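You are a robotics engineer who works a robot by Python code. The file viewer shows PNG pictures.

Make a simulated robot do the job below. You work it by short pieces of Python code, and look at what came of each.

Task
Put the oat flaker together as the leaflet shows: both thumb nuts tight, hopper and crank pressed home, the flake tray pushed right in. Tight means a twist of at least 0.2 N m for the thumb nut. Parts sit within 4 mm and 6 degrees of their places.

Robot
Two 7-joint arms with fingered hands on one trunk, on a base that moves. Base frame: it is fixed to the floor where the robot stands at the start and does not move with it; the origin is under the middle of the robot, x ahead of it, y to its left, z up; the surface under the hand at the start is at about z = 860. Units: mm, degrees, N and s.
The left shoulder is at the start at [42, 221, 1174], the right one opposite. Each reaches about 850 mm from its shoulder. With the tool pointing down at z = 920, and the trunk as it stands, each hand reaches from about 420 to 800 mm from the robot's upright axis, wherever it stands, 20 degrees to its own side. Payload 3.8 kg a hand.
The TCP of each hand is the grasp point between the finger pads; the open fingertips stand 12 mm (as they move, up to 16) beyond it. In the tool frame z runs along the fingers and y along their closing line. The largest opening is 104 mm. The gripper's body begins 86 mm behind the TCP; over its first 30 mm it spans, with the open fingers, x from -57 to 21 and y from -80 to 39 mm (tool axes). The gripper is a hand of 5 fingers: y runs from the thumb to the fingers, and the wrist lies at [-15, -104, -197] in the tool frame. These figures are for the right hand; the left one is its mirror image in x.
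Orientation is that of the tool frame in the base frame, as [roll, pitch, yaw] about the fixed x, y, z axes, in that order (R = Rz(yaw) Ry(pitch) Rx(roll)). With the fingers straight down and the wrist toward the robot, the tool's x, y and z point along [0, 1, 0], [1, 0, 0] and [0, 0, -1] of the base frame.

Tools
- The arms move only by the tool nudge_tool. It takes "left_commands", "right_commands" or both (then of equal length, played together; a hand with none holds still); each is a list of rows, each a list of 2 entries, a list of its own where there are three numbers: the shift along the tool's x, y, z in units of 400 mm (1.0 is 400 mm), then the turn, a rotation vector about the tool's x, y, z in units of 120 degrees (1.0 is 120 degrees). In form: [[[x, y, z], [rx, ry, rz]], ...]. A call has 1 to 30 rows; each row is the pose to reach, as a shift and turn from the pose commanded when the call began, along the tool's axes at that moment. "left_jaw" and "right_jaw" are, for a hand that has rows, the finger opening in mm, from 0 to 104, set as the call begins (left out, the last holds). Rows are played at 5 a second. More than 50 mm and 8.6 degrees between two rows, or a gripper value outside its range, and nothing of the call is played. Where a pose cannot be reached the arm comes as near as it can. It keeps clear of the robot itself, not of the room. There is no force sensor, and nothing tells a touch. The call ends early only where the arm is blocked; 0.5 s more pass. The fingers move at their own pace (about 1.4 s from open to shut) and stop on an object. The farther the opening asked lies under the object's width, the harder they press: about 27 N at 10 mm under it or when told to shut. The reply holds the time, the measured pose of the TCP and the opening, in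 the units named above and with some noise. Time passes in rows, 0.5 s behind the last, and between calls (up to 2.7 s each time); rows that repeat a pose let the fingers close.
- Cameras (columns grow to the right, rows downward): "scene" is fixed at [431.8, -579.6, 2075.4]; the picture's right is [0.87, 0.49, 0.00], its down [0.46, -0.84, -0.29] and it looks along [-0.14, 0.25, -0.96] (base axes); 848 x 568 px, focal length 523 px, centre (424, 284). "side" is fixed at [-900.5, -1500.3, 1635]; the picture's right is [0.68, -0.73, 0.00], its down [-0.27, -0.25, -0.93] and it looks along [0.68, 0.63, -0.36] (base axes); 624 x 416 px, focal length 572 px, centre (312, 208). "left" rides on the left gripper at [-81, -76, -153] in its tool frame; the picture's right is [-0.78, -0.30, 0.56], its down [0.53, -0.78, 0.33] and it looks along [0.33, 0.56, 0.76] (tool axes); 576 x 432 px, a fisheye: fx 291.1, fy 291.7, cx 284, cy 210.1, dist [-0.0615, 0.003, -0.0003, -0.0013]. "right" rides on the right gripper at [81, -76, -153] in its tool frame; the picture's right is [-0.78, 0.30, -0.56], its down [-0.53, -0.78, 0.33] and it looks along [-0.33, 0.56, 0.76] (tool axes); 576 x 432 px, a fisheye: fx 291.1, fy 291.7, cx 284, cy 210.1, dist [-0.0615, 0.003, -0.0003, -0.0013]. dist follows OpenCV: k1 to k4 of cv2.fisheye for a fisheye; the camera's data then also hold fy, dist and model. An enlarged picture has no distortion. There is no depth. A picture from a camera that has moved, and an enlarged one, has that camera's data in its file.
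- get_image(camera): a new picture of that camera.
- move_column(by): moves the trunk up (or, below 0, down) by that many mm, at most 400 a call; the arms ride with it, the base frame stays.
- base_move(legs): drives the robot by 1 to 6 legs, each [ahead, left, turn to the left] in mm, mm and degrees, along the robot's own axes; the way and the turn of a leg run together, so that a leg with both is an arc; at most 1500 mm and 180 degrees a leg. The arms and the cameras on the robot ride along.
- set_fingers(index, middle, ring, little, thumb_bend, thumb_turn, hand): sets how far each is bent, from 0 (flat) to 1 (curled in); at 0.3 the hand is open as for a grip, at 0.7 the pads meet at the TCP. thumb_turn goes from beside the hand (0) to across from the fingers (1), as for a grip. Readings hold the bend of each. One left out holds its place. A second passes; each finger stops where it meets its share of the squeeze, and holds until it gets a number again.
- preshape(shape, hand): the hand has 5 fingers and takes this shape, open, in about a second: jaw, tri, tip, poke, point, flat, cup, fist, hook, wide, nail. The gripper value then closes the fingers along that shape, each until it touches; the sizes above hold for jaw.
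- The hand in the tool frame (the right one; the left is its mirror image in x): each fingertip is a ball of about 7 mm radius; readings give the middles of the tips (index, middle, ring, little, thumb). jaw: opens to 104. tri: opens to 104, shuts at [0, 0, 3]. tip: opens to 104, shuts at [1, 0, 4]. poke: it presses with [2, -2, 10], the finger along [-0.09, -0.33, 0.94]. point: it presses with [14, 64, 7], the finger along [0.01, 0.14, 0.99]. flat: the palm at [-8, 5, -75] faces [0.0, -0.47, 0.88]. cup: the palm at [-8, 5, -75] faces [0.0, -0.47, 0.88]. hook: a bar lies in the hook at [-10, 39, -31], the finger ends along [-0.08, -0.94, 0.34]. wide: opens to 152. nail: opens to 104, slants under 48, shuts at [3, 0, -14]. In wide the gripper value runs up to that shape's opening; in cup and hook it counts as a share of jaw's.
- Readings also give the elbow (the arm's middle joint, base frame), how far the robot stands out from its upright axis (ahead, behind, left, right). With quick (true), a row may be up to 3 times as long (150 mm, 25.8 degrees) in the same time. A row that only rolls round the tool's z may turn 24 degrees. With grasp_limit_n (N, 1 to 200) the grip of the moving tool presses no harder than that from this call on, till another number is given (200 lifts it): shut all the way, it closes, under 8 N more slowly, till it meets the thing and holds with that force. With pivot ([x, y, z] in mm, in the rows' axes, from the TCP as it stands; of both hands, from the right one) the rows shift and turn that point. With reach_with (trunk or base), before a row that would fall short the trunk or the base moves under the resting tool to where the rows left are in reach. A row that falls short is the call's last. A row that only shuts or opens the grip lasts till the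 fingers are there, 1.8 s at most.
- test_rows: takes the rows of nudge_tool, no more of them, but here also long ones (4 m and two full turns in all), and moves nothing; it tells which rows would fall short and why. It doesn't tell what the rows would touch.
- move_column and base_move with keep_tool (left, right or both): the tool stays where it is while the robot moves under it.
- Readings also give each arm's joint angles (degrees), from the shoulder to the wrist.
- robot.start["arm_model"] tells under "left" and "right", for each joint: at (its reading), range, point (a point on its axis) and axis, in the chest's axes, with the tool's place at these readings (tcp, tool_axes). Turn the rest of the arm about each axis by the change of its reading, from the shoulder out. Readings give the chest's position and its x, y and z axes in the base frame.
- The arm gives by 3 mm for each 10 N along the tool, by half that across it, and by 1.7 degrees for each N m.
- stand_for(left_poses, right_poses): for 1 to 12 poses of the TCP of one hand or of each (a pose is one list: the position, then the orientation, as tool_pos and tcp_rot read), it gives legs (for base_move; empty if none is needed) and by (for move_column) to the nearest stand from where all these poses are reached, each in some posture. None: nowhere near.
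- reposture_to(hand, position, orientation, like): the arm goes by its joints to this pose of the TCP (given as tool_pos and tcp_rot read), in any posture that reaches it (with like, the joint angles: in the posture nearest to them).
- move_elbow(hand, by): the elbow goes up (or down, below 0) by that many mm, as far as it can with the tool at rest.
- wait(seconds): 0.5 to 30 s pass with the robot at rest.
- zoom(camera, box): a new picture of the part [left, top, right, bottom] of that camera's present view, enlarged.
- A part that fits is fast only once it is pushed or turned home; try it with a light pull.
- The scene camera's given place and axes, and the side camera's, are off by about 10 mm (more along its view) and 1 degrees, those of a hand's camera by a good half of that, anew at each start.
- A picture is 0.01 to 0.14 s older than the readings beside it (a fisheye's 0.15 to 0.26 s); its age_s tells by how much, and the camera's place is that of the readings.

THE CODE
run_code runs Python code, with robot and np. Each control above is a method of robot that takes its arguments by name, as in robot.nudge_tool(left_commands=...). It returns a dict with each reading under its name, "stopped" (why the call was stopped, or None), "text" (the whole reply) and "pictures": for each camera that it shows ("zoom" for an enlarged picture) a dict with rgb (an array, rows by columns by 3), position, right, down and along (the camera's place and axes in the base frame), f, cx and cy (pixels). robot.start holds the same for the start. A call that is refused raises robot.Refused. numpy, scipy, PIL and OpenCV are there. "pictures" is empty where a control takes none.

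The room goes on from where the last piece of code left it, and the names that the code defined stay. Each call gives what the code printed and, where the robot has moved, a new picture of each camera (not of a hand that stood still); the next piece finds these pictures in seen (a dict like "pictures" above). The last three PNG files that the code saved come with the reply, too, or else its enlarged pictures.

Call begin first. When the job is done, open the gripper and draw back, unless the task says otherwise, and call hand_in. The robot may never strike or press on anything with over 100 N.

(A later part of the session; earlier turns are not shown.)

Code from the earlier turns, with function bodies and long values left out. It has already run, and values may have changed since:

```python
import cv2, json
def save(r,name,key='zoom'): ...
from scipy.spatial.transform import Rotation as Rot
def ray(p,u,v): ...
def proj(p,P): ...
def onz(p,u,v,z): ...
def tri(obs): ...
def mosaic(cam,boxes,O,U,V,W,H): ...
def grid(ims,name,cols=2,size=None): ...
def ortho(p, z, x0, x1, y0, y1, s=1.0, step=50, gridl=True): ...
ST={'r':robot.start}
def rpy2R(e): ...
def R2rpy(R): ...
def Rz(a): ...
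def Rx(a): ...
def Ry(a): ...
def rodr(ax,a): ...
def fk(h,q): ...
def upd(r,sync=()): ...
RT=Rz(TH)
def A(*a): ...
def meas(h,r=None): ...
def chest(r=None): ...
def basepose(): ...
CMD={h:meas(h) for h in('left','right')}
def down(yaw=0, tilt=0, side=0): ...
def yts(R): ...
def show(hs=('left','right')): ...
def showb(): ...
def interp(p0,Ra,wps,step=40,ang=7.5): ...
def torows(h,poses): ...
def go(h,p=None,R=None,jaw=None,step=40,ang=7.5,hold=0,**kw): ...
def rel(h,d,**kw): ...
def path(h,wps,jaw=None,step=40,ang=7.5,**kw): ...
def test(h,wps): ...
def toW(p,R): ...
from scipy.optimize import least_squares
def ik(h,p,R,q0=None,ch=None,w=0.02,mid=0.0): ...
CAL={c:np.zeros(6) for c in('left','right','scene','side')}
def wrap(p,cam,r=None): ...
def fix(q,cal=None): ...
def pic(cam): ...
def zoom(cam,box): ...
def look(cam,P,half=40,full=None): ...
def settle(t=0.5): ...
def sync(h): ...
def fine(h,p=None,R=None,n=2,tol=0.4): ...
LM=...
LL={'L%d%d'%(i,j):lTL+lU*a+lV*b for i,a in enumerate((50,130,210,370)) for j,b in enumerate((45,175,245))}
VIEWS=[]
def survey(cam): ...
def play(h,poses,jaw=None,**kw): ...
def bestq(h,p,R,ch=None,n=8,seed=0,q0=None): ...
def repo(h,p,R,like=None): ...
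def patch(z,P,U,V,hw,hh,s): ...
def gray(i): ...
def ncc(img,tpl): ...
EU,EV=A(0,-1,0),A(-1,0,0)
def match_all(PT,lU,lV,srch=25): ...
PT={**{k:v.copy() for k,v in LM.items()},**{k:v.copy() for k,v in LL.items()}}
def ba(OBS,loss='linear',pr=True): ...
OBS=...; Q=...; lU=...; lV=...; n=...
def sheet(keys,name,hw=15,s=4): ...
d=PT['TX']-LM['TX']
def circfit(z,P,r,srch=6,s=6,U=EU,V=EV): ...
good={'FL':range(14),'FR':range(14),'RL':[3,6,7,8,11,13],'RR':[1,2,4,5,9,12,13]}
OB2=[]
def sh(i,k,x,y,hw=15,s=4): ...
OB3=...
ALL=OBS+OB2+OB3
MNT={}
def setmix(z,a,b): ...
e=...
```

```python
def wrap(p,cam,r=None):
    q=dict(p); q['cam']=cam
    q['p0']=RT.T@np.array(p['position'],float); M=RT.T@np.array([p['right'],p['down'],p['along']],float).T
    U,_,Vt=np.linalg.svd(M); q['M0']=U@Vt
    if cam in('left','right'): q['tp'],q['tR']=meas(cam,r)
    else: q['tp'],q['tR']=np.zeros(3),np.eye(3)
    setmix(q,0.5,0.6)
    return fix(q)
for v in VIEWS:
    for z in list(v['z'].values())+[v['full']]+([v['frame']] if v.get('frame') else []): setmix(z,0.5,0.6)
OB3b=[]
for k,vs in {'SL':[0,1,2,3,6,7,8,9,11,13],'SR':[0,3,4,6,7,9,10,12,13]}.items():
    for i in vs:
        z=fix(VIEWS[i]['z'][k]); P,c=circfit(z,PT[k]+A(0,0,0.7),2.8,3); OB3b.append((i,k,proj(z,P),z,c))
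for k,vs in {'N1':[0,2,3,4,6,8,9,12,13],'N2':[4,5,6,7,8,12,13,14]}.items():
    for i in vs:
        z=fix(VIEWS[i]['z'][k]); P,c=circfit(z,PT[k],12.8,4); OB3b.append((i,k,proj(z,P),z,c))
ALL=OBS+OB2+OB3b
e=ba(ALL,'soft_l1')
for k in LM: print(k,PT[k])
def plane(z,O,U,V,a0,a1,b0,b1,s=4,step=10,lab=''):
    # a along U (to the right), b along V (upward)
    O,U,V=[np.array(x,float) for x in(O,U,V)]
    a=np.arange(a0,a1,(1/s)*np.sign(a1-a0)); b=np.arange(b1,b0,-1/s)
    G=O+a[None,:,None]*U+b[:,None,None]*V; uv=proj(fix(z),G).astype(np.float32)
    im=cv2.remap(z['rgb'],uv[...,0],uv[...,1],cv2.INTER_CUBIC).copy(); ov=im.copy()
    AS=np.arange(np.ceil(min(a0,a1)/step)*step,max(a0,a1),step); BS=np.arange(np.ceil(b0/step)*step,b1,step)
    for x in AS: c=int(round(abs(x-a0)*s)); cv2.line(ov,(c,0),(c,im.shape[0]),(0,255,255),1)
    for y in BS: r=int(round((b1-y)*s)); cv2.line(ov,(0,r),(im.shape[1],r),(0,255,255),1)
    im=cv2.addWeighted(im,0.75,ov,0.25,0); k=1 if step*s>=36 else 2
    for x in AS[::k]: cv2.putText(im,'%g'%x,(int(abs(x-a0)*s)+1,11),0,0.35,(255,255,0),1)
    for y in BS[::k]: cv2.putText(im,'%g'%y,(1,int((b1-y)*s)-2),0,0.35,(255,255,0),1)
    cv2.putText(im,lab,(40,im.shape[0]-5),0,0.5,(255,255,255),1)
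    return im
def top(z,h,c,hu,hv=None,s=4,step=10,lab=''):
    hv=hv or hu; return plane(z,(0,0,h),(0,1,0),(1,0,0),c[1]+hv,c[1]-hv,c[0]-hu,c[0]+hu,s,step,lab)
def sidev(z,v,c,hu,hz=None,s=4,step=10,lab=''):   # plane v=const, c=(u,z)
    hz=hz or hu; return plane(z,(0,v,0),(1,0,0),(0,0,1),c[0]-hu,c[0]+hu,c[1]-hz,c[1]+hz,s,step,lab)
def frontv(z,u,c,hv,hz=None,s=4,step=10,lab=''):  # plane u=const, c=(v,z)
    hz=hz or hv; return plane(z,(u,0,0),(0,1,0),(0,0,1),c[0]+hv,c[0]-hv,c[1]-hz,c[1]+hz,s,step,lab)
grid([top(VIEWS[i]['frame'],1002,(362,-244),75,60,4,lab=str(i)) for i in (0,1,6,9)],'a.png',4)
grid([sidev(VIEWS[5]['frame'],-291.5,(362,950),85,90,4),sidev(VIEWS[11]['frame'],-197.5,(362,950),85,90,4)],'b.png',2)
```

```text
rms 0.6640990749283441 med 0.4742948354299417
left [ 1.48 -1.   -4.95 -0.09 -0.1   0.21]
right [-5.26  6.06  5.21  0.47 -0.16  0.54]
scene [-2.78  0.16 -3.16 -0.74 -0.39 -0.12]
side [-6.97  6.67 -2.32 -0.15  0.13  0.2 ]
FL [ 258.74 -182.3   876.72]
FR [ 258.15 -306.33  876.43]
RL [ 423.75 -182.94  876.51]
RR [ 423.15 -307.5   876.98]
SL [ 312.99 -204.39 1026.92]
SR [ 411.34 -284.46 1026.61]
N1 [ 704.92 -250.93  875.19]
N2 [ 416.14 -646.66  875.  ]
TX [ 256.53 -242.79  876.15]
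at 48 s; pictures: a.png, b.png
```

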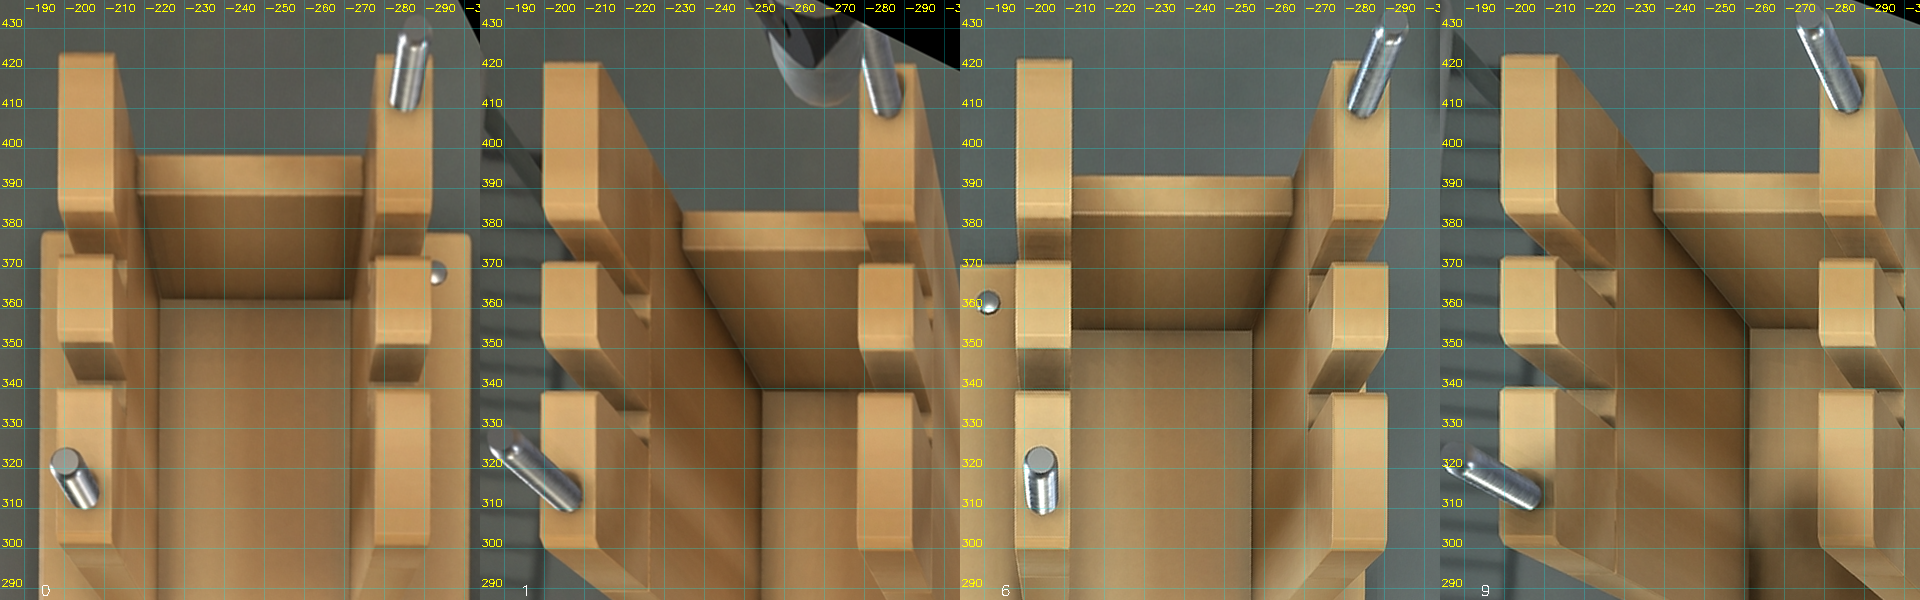

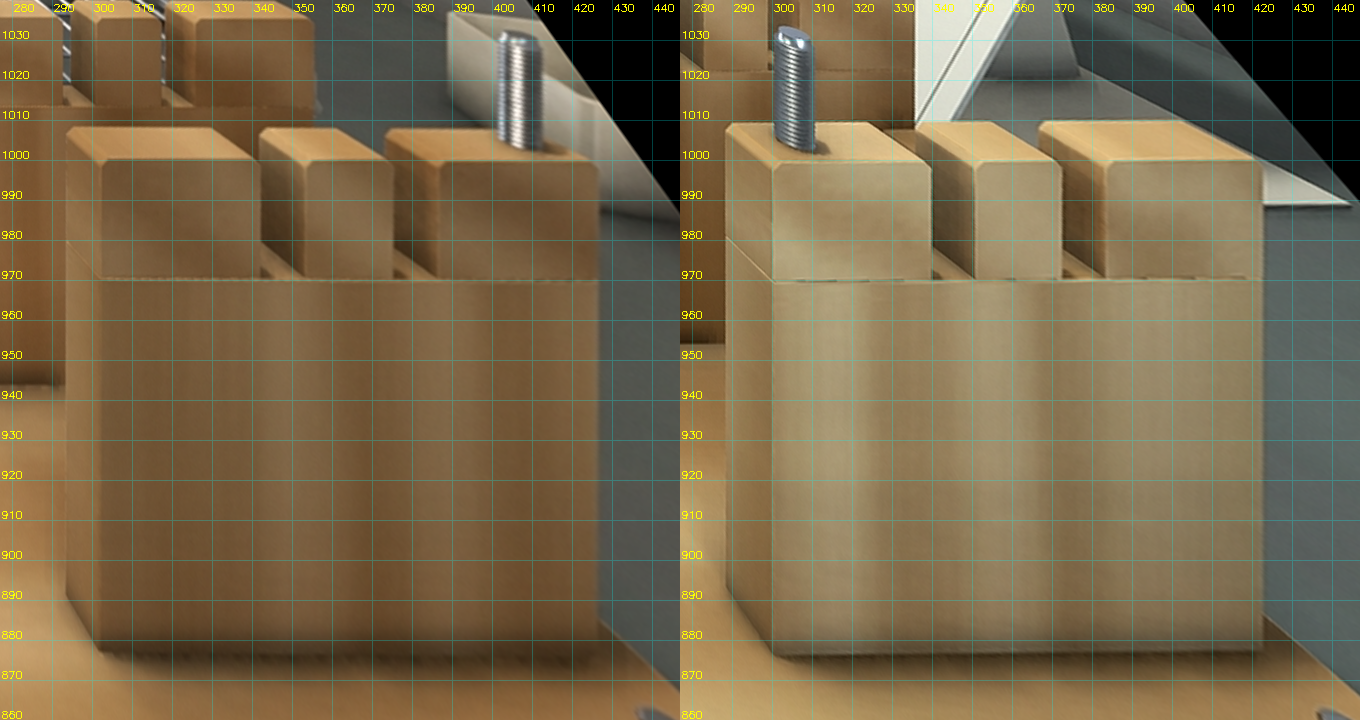

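```python
sync('left'); go('left',(230,130,1180),down(-10,10))
sync('right'); go('right',(280,-480,1120),down(0,0))
def tips(h): 
    r=ST['r']; print(h,r[h+'_shape'],'open',r[h+'_opening'],'bend',r[h+'_bend'],'tips',r[h+'_fingertips'])
def grip(h,jaw,n=1,**kw): return play(h,[CMD[h]]*n,jaw,**kw)
ims=[]
def handpics(h):
    p=meas(h)[0]+A(-20,0,50); return [look('side',p,110),look('scene',p,110),pic(h)]
upd(robot.preshape(shape='tri',hand='right')); tips('right'); ims+=handpics('right')
grip('right',32); tips('right'); ims+=handpics('right')
grip('right',10); tips('right')
grip('right',50); tips('right')
grid([cv2.resize(i['rgb'],(620,420)) for i in ims],'a.png',3)
```

```text
right tri open 101.9 bend [0.31, 0.3, 0.93, 0.93, 0.3, 0.97] tips [[9.4, 58.4, 3.8], [-9.1, 59.1, 3.7], [-24.1, -7.0, -52.4], [-36.6, -9.4, -56.8], [0.2, -58.7, 2.1]]
right tri open 30.9 bend [0.58, 0.58, 0.95, 0.96, 0.58, 1.0] tips [[8.9, 22.9, 4.5], [-8.7, 23.0, 3.8], [-25.0, -7.0, -55.7], [-36.2, -7.9, -62.1], [-0.3, -24.1, 2.9]]
right tri open 9.8 bend [0.66, 0.66, 0.95, 0.96, 0.67, 1.0] tips [[9.0, 12.5, 3.9], [-9.0, 12.4, 3.3], [-25.0, -7.0, -55.7], [-36.2, -7.9, -62.1], [0.4, -13.3, 2.5]]
right tri open 48.5 bend [0.51, 0.51, 0.95, 0.96, 0.52, 1.0] tips [[8.6, 32.2, 3.6], [-8.0, 31.8, 3.3], [-25.0, -7.0, -55.7], [-36.0, -7.4, -60.0], [-0.4, -33.3, 3.1]]
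at 56 s; pictures: scene, right, left, side, a.png
```

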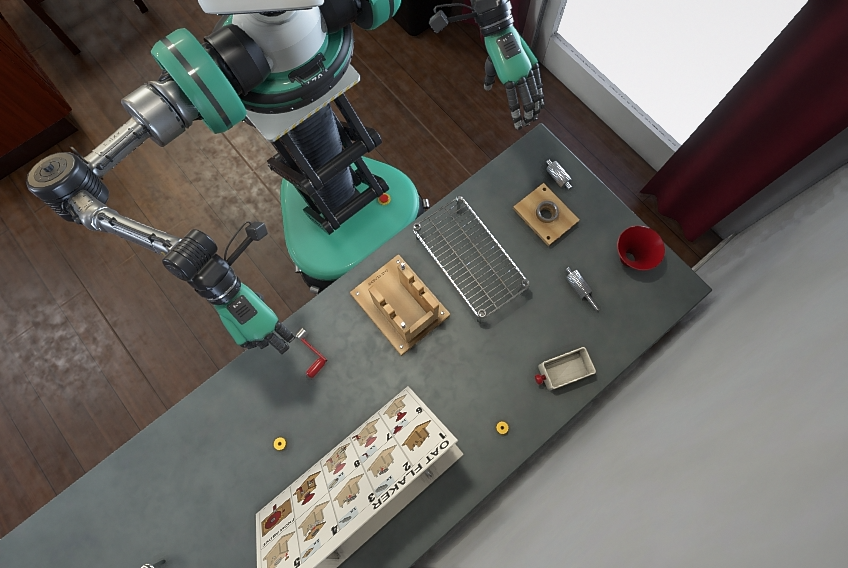

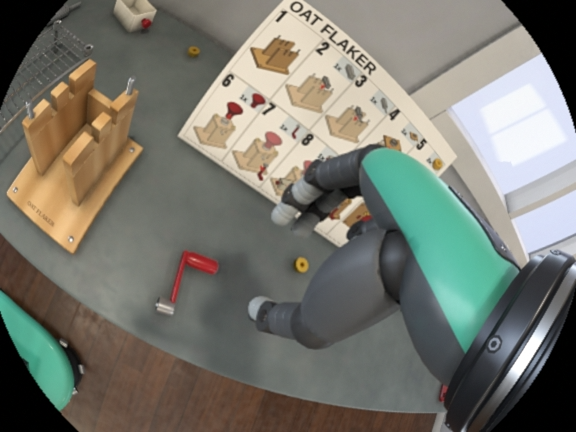

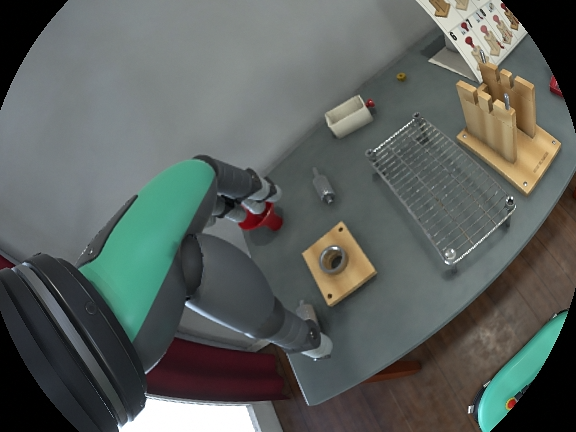

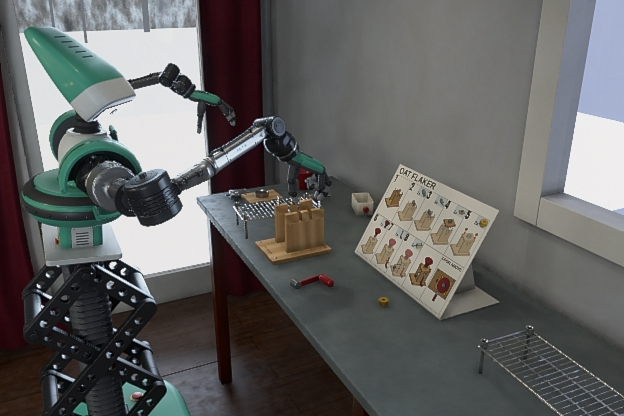

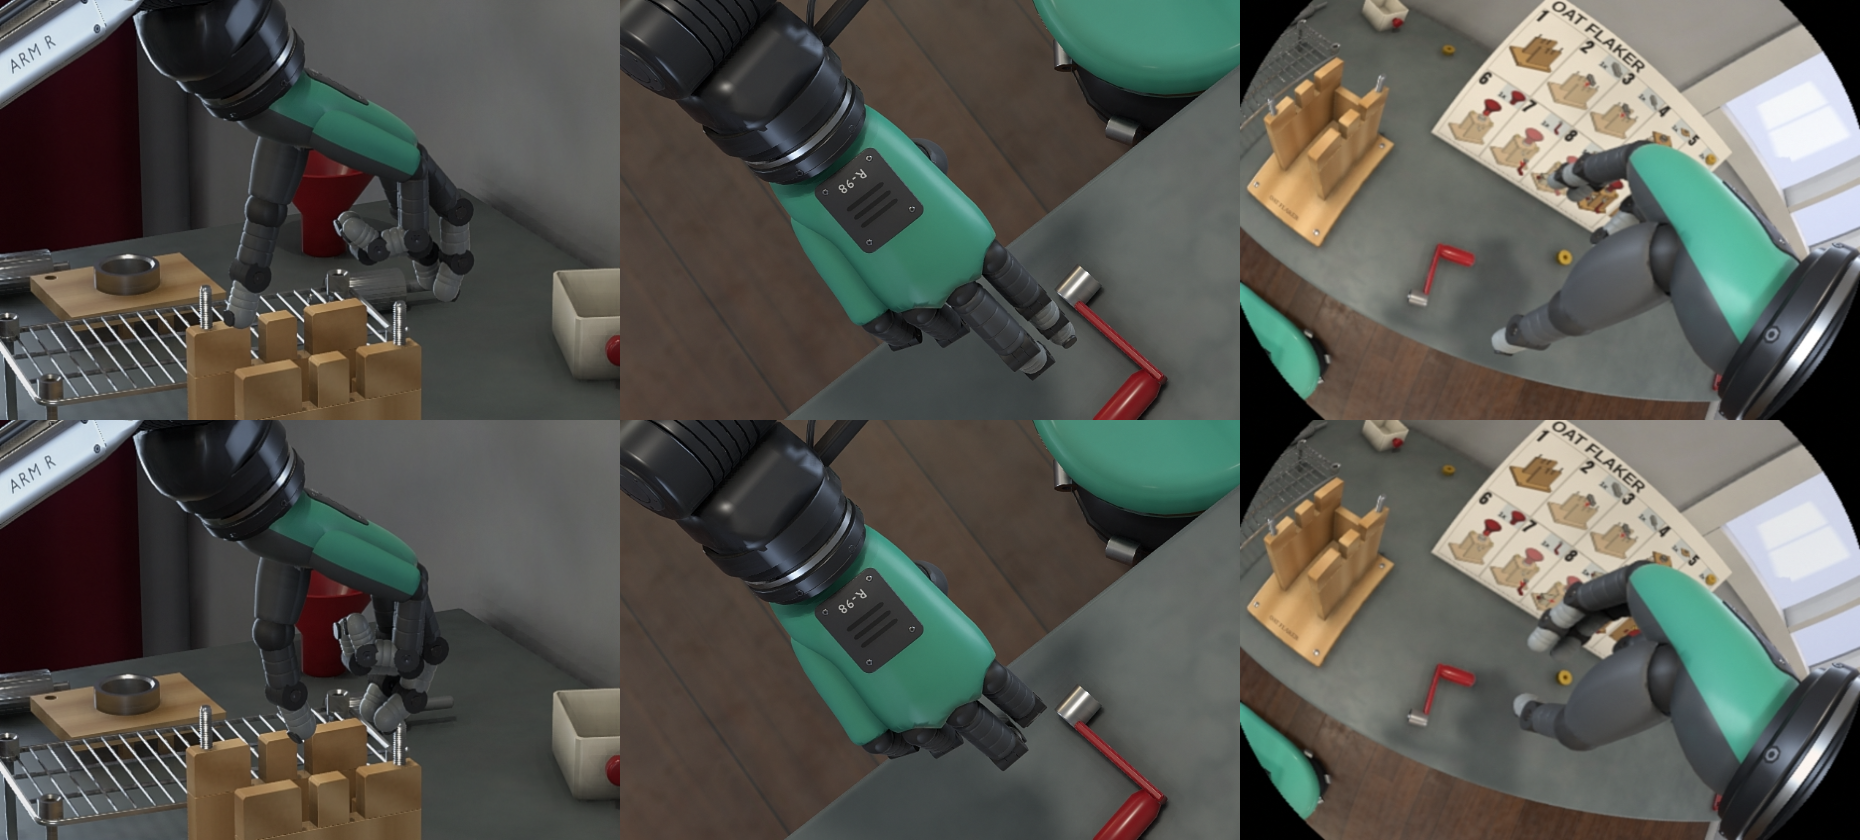

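```python
go('left',(330,200,1120),down(0,0)); settle()
fl=pic('left'); fs=pic('scene')
ims=[]
for P in [(324,291,876),(578,131,876)]:
    ims+=[top(look('scene',P,80,fs),876,P,75,40,5),top(look('left',P,80,fl),876,P,75,40,5)]
grid(ims,'a.png',4)
P=(385,186,890); zl=[look('scene',P,90,fs),look('left',P,90,fl)]
grid([top(z,890,P,80,70,5) for z in zl],'b.png',2)
```

```text
at 58 s; pictures: scene, left, side, a.png, b.png
```

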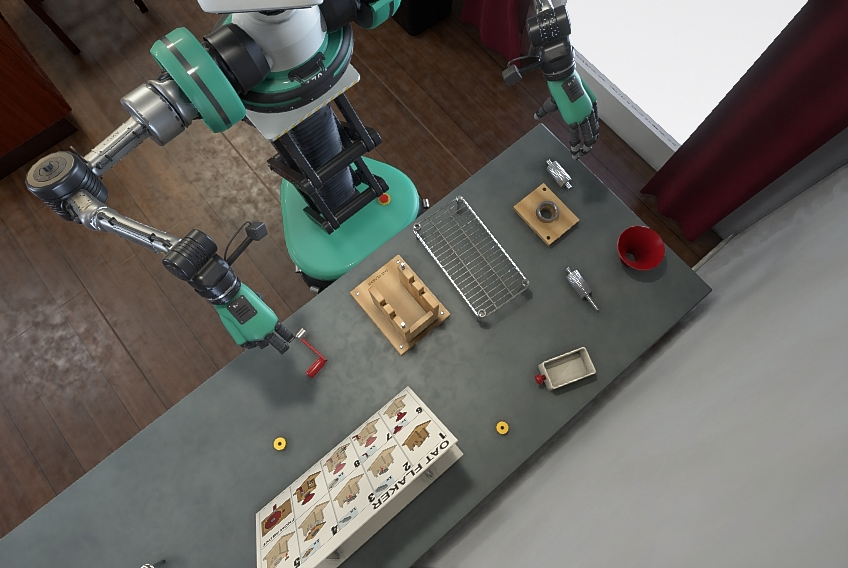

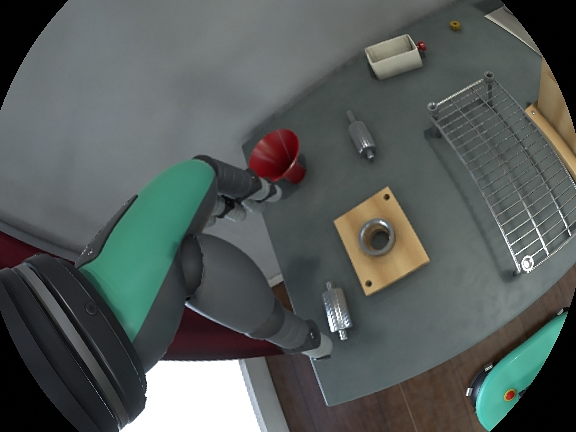

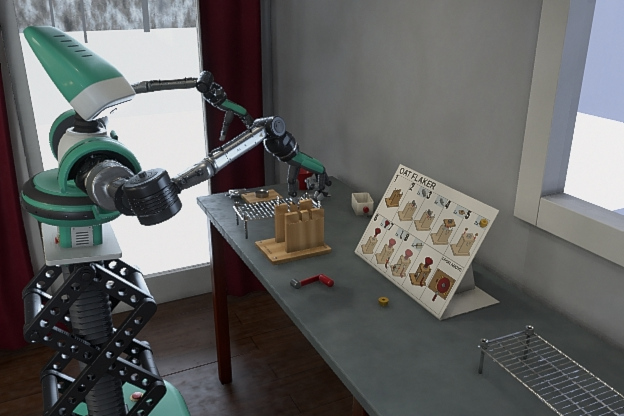

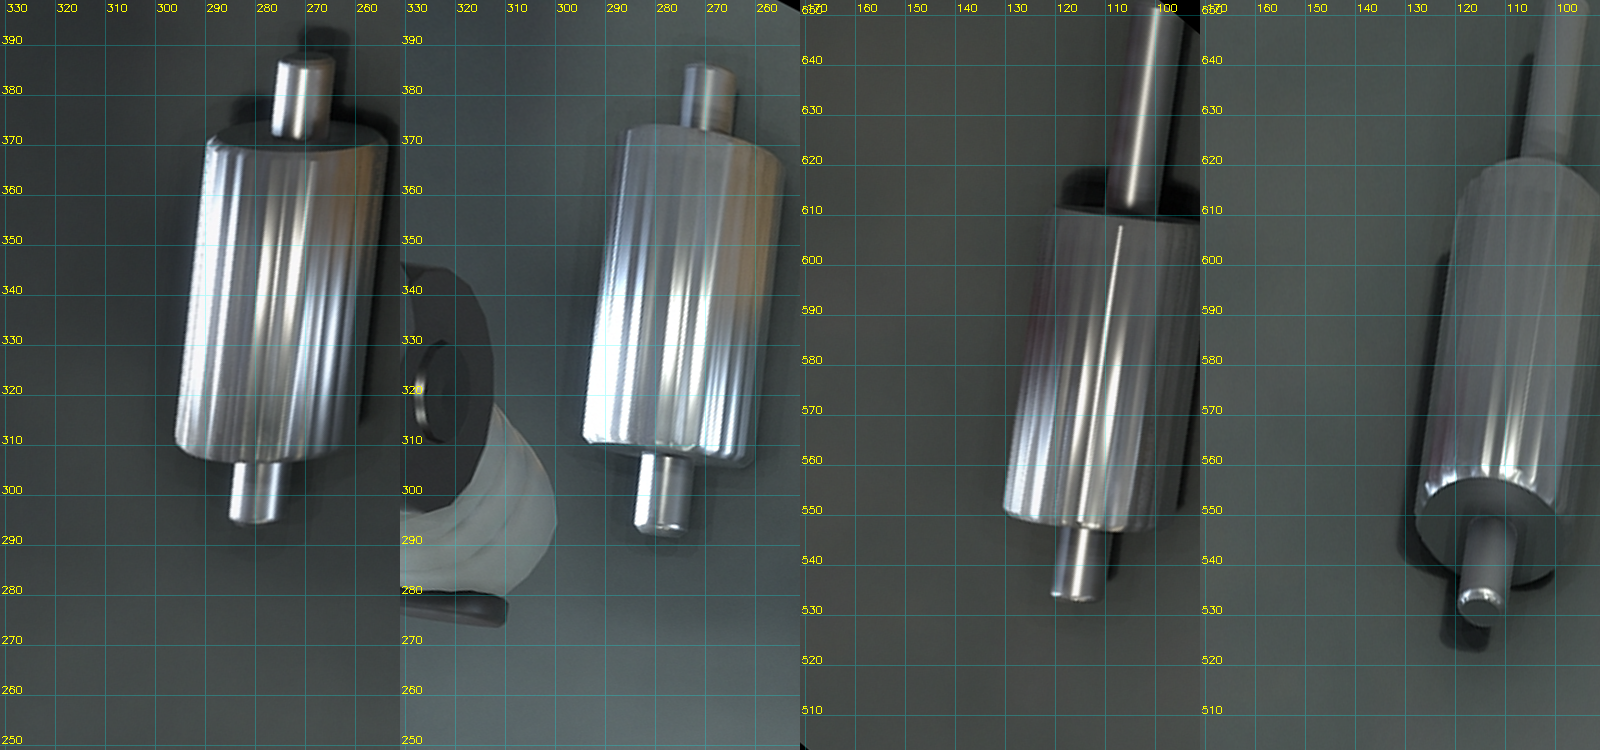

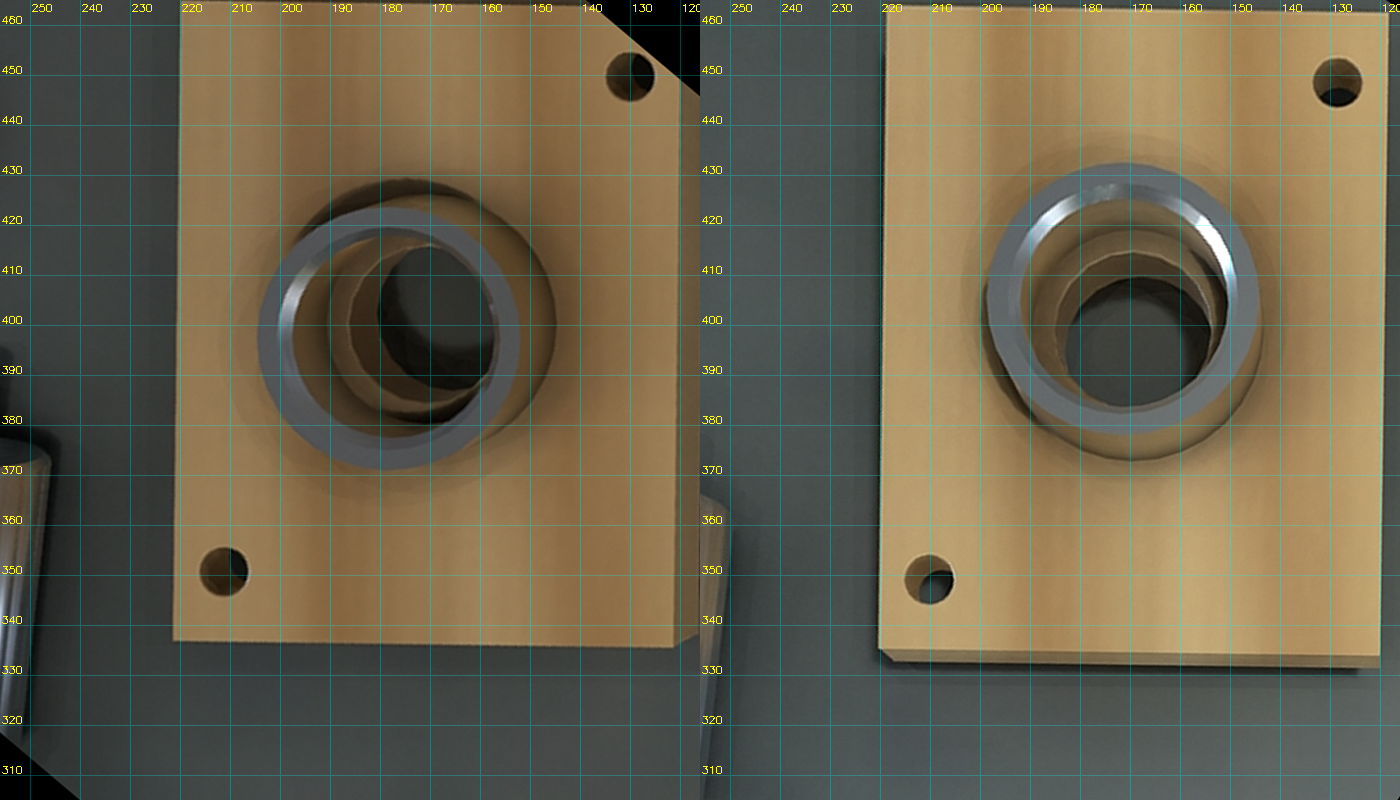

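```python
go('left',(170,150,1200),down(-10,15))
sync('right'); go('right',(300,-380,1150),down(10,0))
def bmove(u,v,hd=0,**kw):
    b=basepose(); d=Rz(-b[2])@A(u-b[0],v-b[1],0); legs=[]
    if np.hypot(d[0],d[1])>1: legs.append([float(d[0]),float(d[1]),0.])
    if abs(hd-b[2])>1: legs.append([0.,0.,float(hd-b[2])])
    upd(robot.base_move(legs=legs,**kw)); settle(1.0); sync('left'); sync('right'); showb()
bmove(-230,330)
show()
Rg=down(90-6.1)
print(bestq('right',(339.5,274.5,880),Rg),bestq('right',(339.5,274.5,1050),Rg))
print(test('right',[((339.5,274.5,1050),Rg),((339.5,274.5,878),Rg)]))
```

```text
base [-226.1  332.9   -0.3] chest [-227.7  332.8 1191.6] trunk [-263.0, 194.0] t 64.8
left pos [ 171.5  581.8 1201. ] yts [-9.9 15.2  0.1] open 103.8 err [0. 0. 0.] [0. 0. 0.] q [149, 89, -103, 137, 86, -76, 41]
right pos [ 300.9   50.3 1150.4] yts [ 9.4 -0.1  0.4] open 48.4 err [0. 0. 0.] [0. 0. 0.] q [-45, 113, 70, 103, 92, -69, 28]
(array([ 69.41,  27.65, -65.14,  68.64,  93.22, -68.17, -53.66]), np.float64(0.0009938916507857035)) (array([ 89.06,  29.89, -68.68,  71.66, 104.16, -78.15, -43.95]), np.float64(0.0012621113142575293))
right hand would fall short: row 1, 2 (row 1: joint 1, 2 at its end (1 is at the shoulder); short by 11.0 mm and 3.0 degrees; another posture of the arm reaches the last pose; with reach_with the robot looks for a place from which the rows are in reach)
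right fingertips at the last pose, as now bent (base frame): [[422.0, 167.0, 874.0], [438.0, 159.0, 874.0], [434.0, 117.0, 933.0], [444.0, 111.0, 939.0], [400.0, 105.0, 875.0]]
at 65 s; pictures: scene, right, left, side
```

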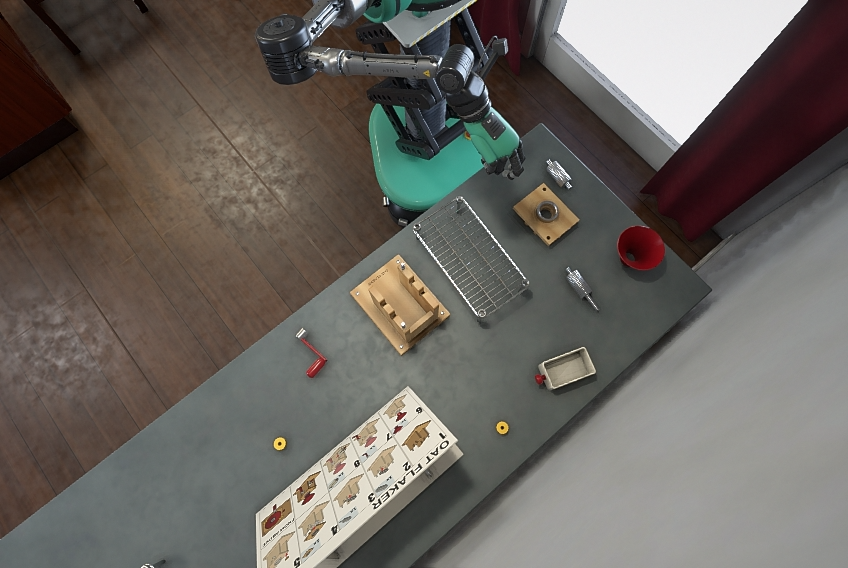

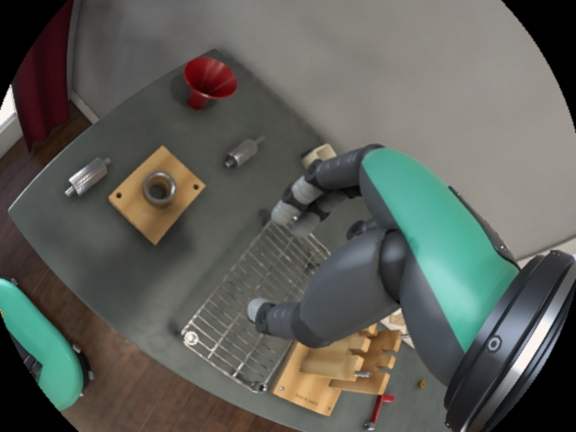

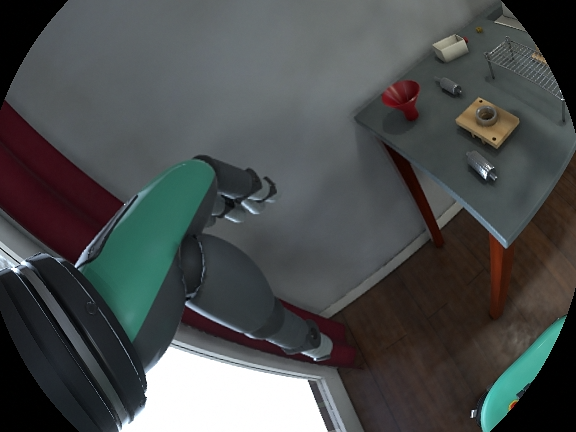

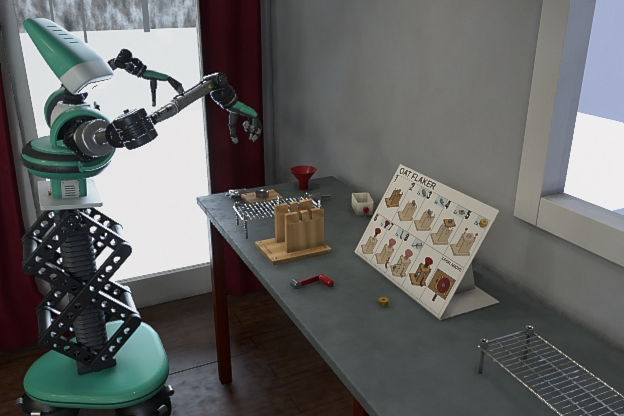

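```python
repo('right',(339.5,274.5,1110),Rg)
print(test('right',[((339.5,274.5,1000),Rg),((339.5,274.5,878),Rg)]))
go('right',(339.5,274.5,950),Rg,jaw=56); fine('right'); show('right'); tips('right')
fr=pic('right'); P=(339.5,274.5,875)
z=look('right',P,70,fr); zs=look('scene',P,80)
grid([top(z,875,P,60,40,6),top(zs,875,P,60,40,6),z],'a.png',3)
```

```text
right pos [ 339.6  273.6 1110.2] yts [83.7 -0.2  0. ] open 48.4 err [ 0.1 -0.9  0.2] [-0.2  0.  -0.2] q [98, 28, -72, 68, 110, -82, -43]
every row is in reach
right fingertips at the last pose, as now bent (base frame): [[422.0, 167.0, 874.0], [438.0, 159.0, 874.0], [434.0, 117.0, 933.0], [444.0, 111.0, 939.0], [400.0, 105.0, 875.0]]
right pos [338.1 275.3 949.4] yts [84.1  0.1  0.2] open 55.1 err [-1.4  0.8 -0.6] [0.1 0.2 0.2] q [84, 31, -77, 72, 105, -68, -49]
right tri open 55.1 bend [0.49, 0.49, 0.95, 0.96, 0.49, 1.0] tips [[9.0, 34.9, 4.5], [-9.6, 34.8, 3.6], [-25.0, -7.0, -55.7], [-36.0, -7.4, -60.0], [-0.3, -36.1, 3.5]]
at 73 s; pictures: scene, right, side, a.png
```

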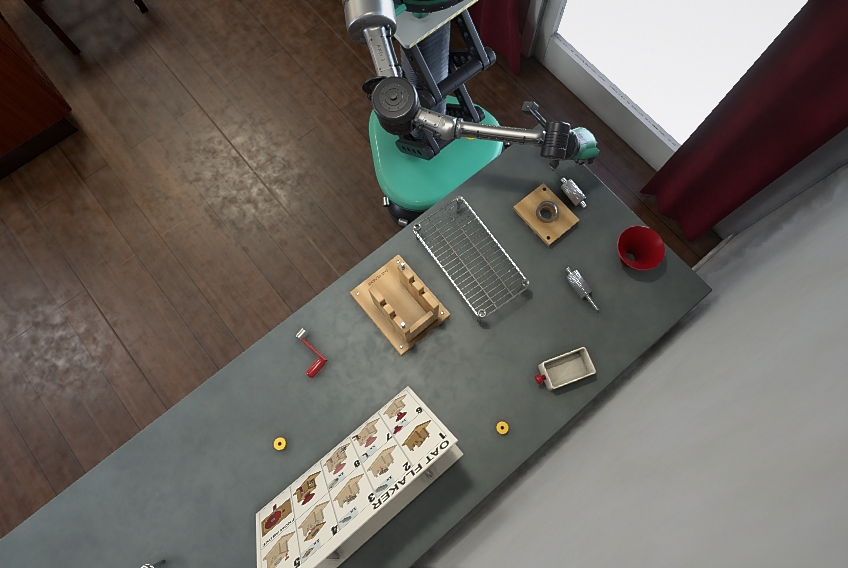

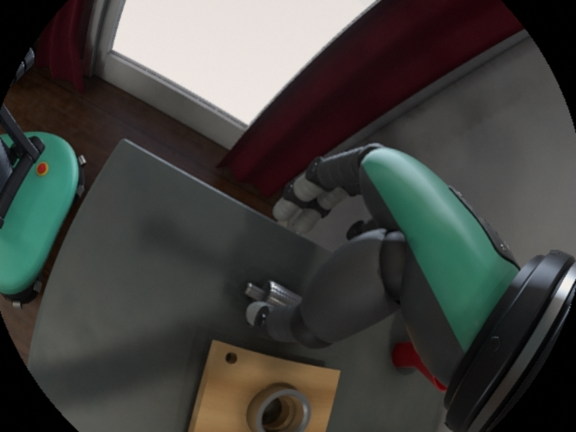

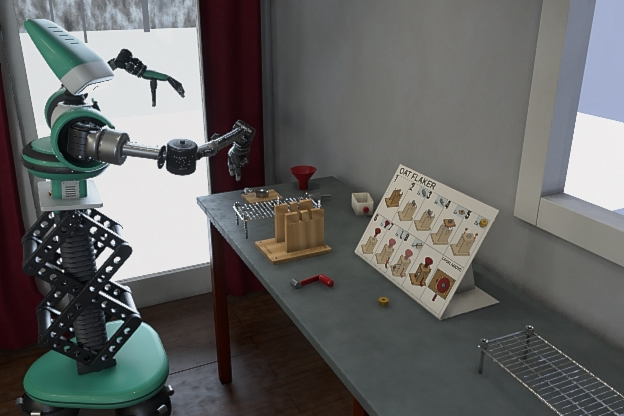

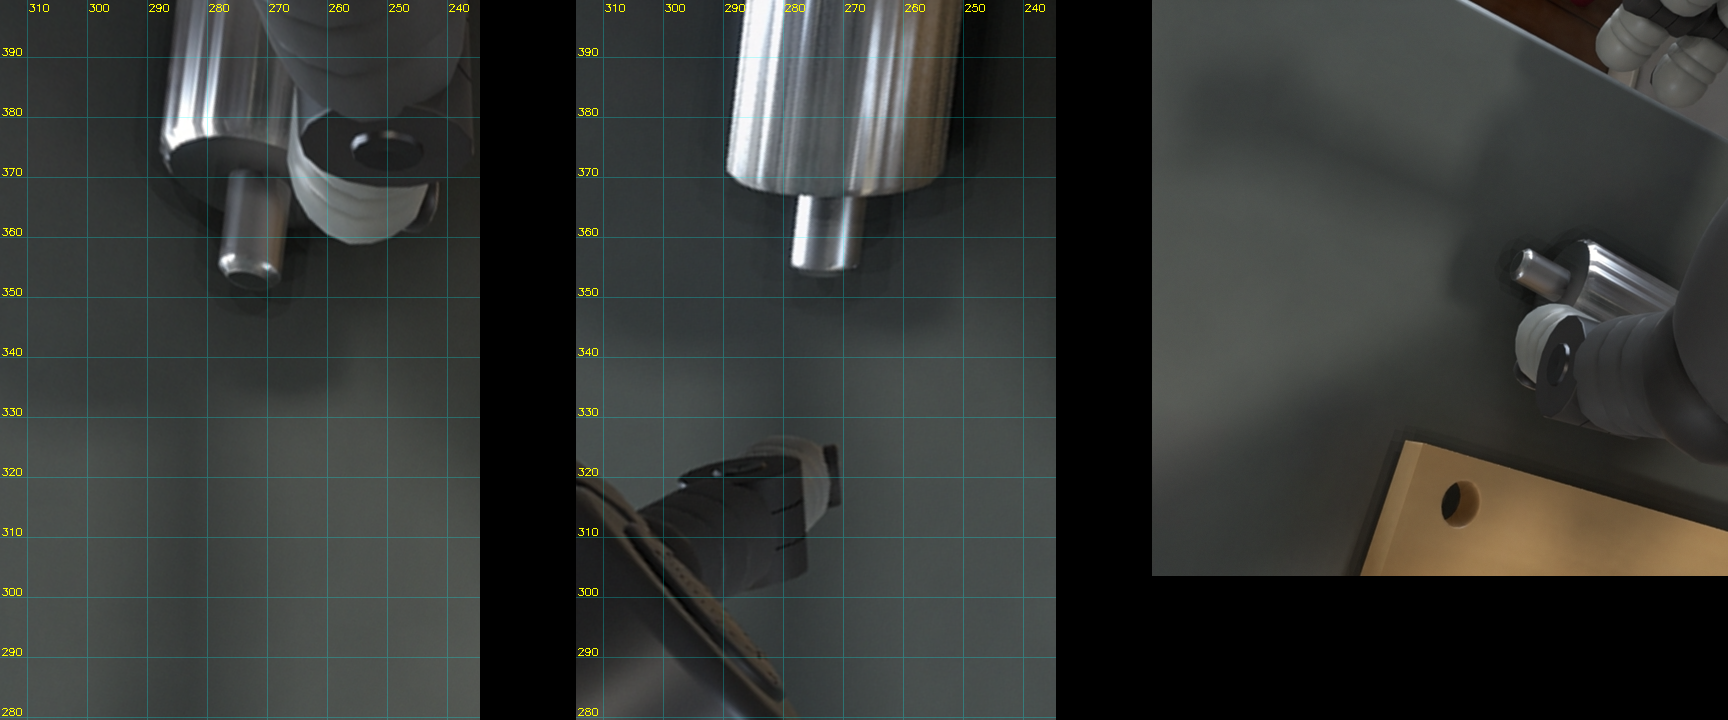

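```python
P=(400,268,875); zs=look('scene',P,80)
log=[]
ref=None; Hp=A(349,210.2,890)
for d in [(0,0,0),(2,0,0),(2,0,0),(0,2,0),(0,0,2),(-4,0,0),(0,-2,-2),(0,0,0),(20,0,0),(-20,0,0)]:
    rel('right',d,hold=1); z=look('right',Hp,20); Q,c=circfit(z,Hp,5,4,s=10)
    p,R=meas('right')
    camp=z['pg']-z['tR']@MNT['right'][0]
    zc=dict(z); zc['tp'],zc['tR']=CMD['right']; setmix(zc,0,0); fix(zc); Qc=onz(zc,*proj(z,Q),890)
    zt=dict(z); setmix(zt,0,0); fix(zt); Qt=onz(zt,*proj(z,Q),890)
    zg=dict(z); setmix(zg,1,1); fix(zg); Qg=onz(zg,*proj(z,Q),890)
    print(d,'read-cmd',(p-CMD['right'][0]).round(1),'cam-cmd',(camp-CMD['right'][0]).round(1),'hole by cmd',Qc[:2],'by reading',Qt[:2],'by cam',Qg[:2])
grid([top(zs,875,P,60,40,6)],'a.png',1)
```

```text
(0, 0, 0) read-cmd [-1.3  0.6 -0.8] cam-cmd [-0.6  2.5 -0.5] hole by cmd [351.12 209.06] by reading [349.39 209.8 ] by cam [350.72 211.45]
(2, 0, 0) read-cmd [-0.6  1.2 -2.2] cam-cmd [-0.3  1.2 -1.6] hole by cmd [352.33 209.78] by reading [350.63 211.12] by cam [351.52 210.93]
(2, 0, 0) read-cmd [-0.5  1.4 -0.9] cam-cmd [-0.4  2.5 -0.3] hole by cmd [352.68 209.84] by reading [351.76 211.36] by cam [352.22 212.11]
(0, 2, 0) read-cmd [-1.3  0.4 -1.6] cam-cmd [-1.8  0.5 -0.4] hole by cmd [351.34 210.43] by reading [349.33 210.93] by cam [349.28 210.89]
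(0, 0, 2) read-cmd [-0.3  0.9 -3. ] cam-cmd [ 0.3  1.1 -1.6] hole by cmd [352.3  209.71] by reading [350.62 210.84] by cam [352.3  210.29]
(-4, 0, 0) read-cmd [-0.4  1.9 -1.3] cam-cmd [-0.6  2.  -0.3] hole by cmd [348.96 208.82] by reading [348.29 210.8 ] by cam [348.35 210.98]
(0, -2, -2) read-cmd [-0.1  0.8 -1.2] cam-cmd [-0.   2.3 -1.3] hole by cmd [351.03 207.6 ] by reading [350.59 208.5 ] by cam [350.45 209.91]
(0, 0, 0) read-cmd [-0.   0.8 -1.5] cam-cmd [ 0.2  2.4 -1.5] hole by cmd [351.04 209.72] by reading [350.54 210.65] by cam [350.51 211.98]
(20, 0, 0) read-cmd [-1.7  0.7 -2.3] cam-cmd [-1.5  1.3 -0.6] hole by cmd [351.86 209.09] by reading [349.63 209.71] by cam [350.22 210.63]
(-20, 0, 0) read-cmd [ 0.2  0.8 -2.1] cam-cmd [ 0.4  0.8 -2.1] hole by cmd [352.1  210.38] by reading [351.69 211.15] by cam [351.06 210.89]
at 79 s; pictures: scene, side, a.png
```

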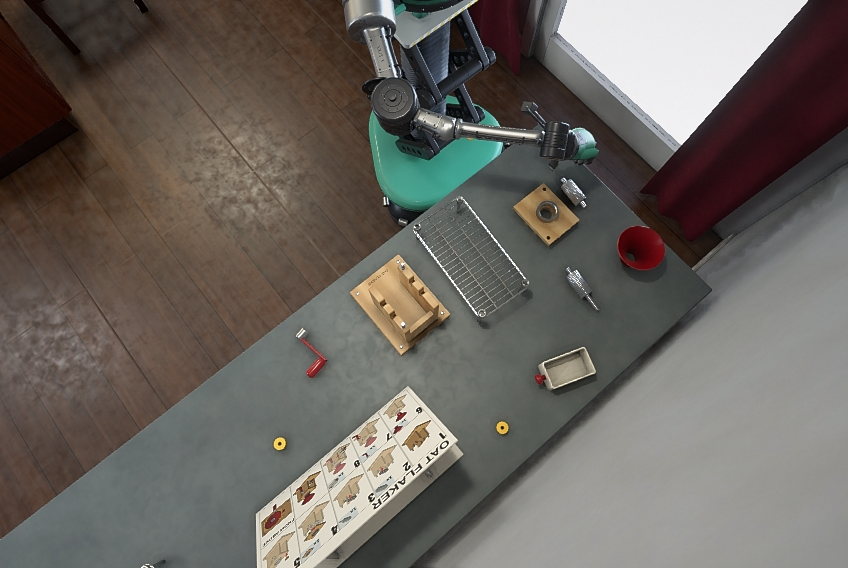

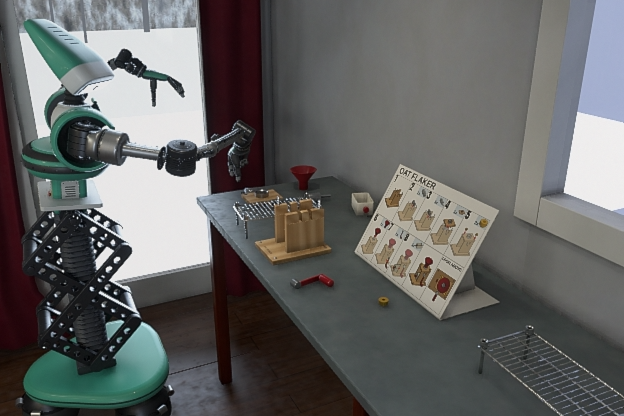

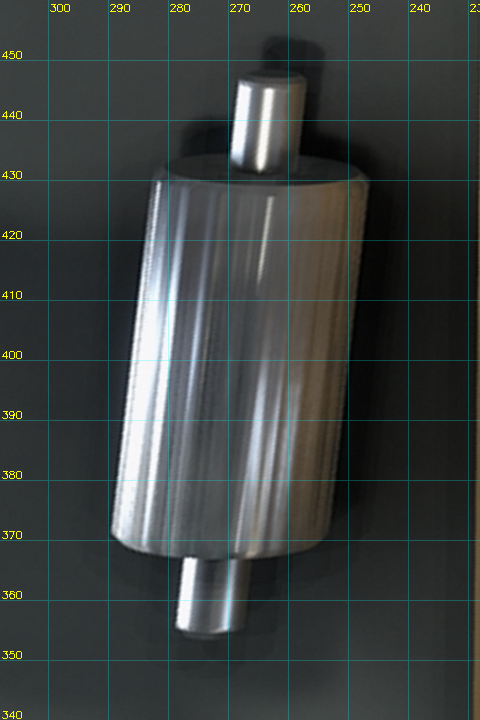

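```python
sync('right')
go('right',(401,269,930),Rg,jaw=44,hold=2); show('right')
go('right',(401,268.5,900),Rg,step=10); show('right')
go('right',(401,268.5,877),Rg,step=6,hold=1); show('right'); tips('right')
fr=pic('right'); P=(401,267.7,875)
z=look('right',P,70,fr); zs=look('scene',P,80); zl=look('left',P,80)
grid([z,zl,zs],'a.png',3)
```

```text
right pos [400.4 268.6 930.9] yts [83.5  0.3 -0.3] open 44.5 err [-0.6 -0.4  0.9] [ 0.3 -0.3 -0.4] q [84, 18, -73, 45, 105, -72, -64]
right pos [400.4 269.  901. ] yts [83.5  0.3 -0.3] open 44.6 err [-0.6  0.5  1. ] [ 0.3 -0.3 -0.4] q [82, 17, -75, 42, 107, -70, -67]
right pos [400.6 268.3 876.9] yts [83.7  0.4 -0.2] open 44.6 err [-0.4 -0.2 -0.1] [ 0.4 -0.2 -0.2] q [80, 15, -74, 39, 106, -68, -69]
right tri open 44.6 bend [0.53, 0.53, 0.95, 0.96, 0.52, 1.0] tips [[9.1, 29.3, 4.4], [-9.0, 29.9, 2.9], [-25.2, -7.0, -56.0], [-37.4, -8.2, -60.8], [0.0, -28.7, 2.9]]
at 83 s; pictures: scene, right, side
```

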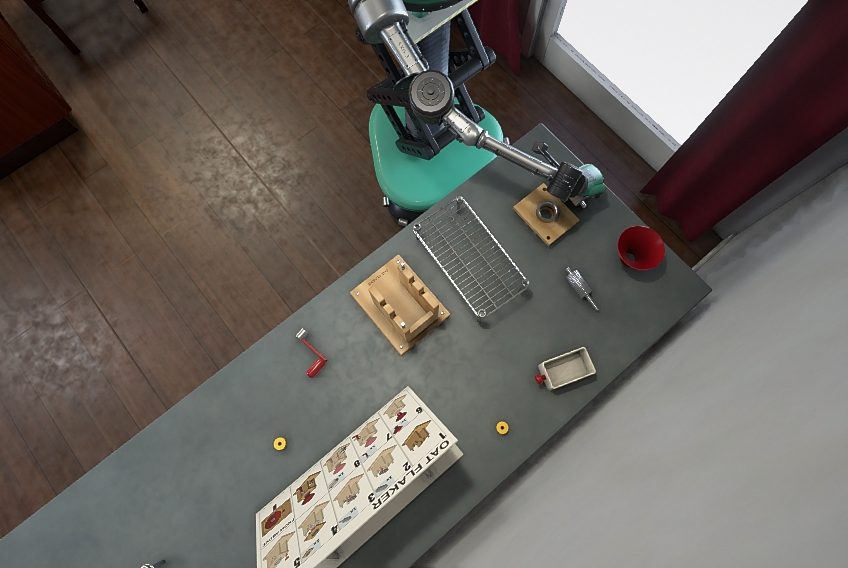

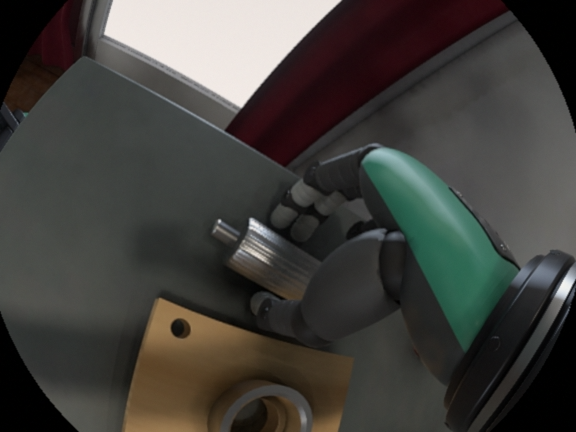

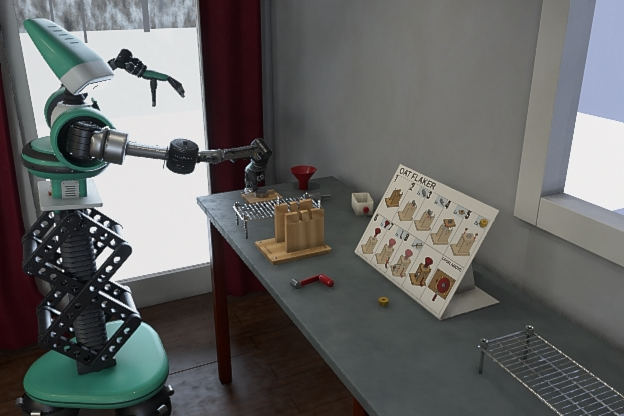

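```python
print(z is None, zl is None, zs is None)
grip('right',15,2); tips('right'); show('right')
rel('right',(0,0,40),step=8); tips('right'); show('right')
p,R=meas('right'); z=look('right',p,70)
zl=look('left',p,80)
grid([x for x in (z,zl) if x is not None],'b.png',2)
```

```text
False False False
right tri open 24.7 bend [0.6, 0.6, 1.0, 1.0, 0.58, 1.0] tips [[8.9, 19.4, 4.2], [-8.2, 19.5, 2.7], [-26.1, -6.1, -64.6], [-36.2, -6.0, -69.3], [-0.1, -20.0, 1.5]]
right pos [399.5 269.4 875.5] yts [83.6  0.4 -0.2] open 24.7 err [-1.5  0.9 -1.5] [ 0.4 -0.2 -0.3] q [80, 16, -75, 40, 106, -68, -69]
right tri open 24.7 bend [0.6, 0.61, 1.0, 1.0, 0.58, 1.0] tips [[7.8, 20.3, 4.3], [-8.8, 20.4, 2.5], [-24.5, -4.7, -65.2], [-36.9, -4.9, -69.9], [-0.1, -20.0, 1.5]]
right pos [399.1 267.5 918.9] yts [83.6  0.4 -0.2] open 24.7 err [-1.9 -1.   1.9] [ 0.4 -0.2 -0.3] q [82, 18, -73, 44, 105, -71, -65]
at 87 s; pictures: scene, right, side, b.png
```

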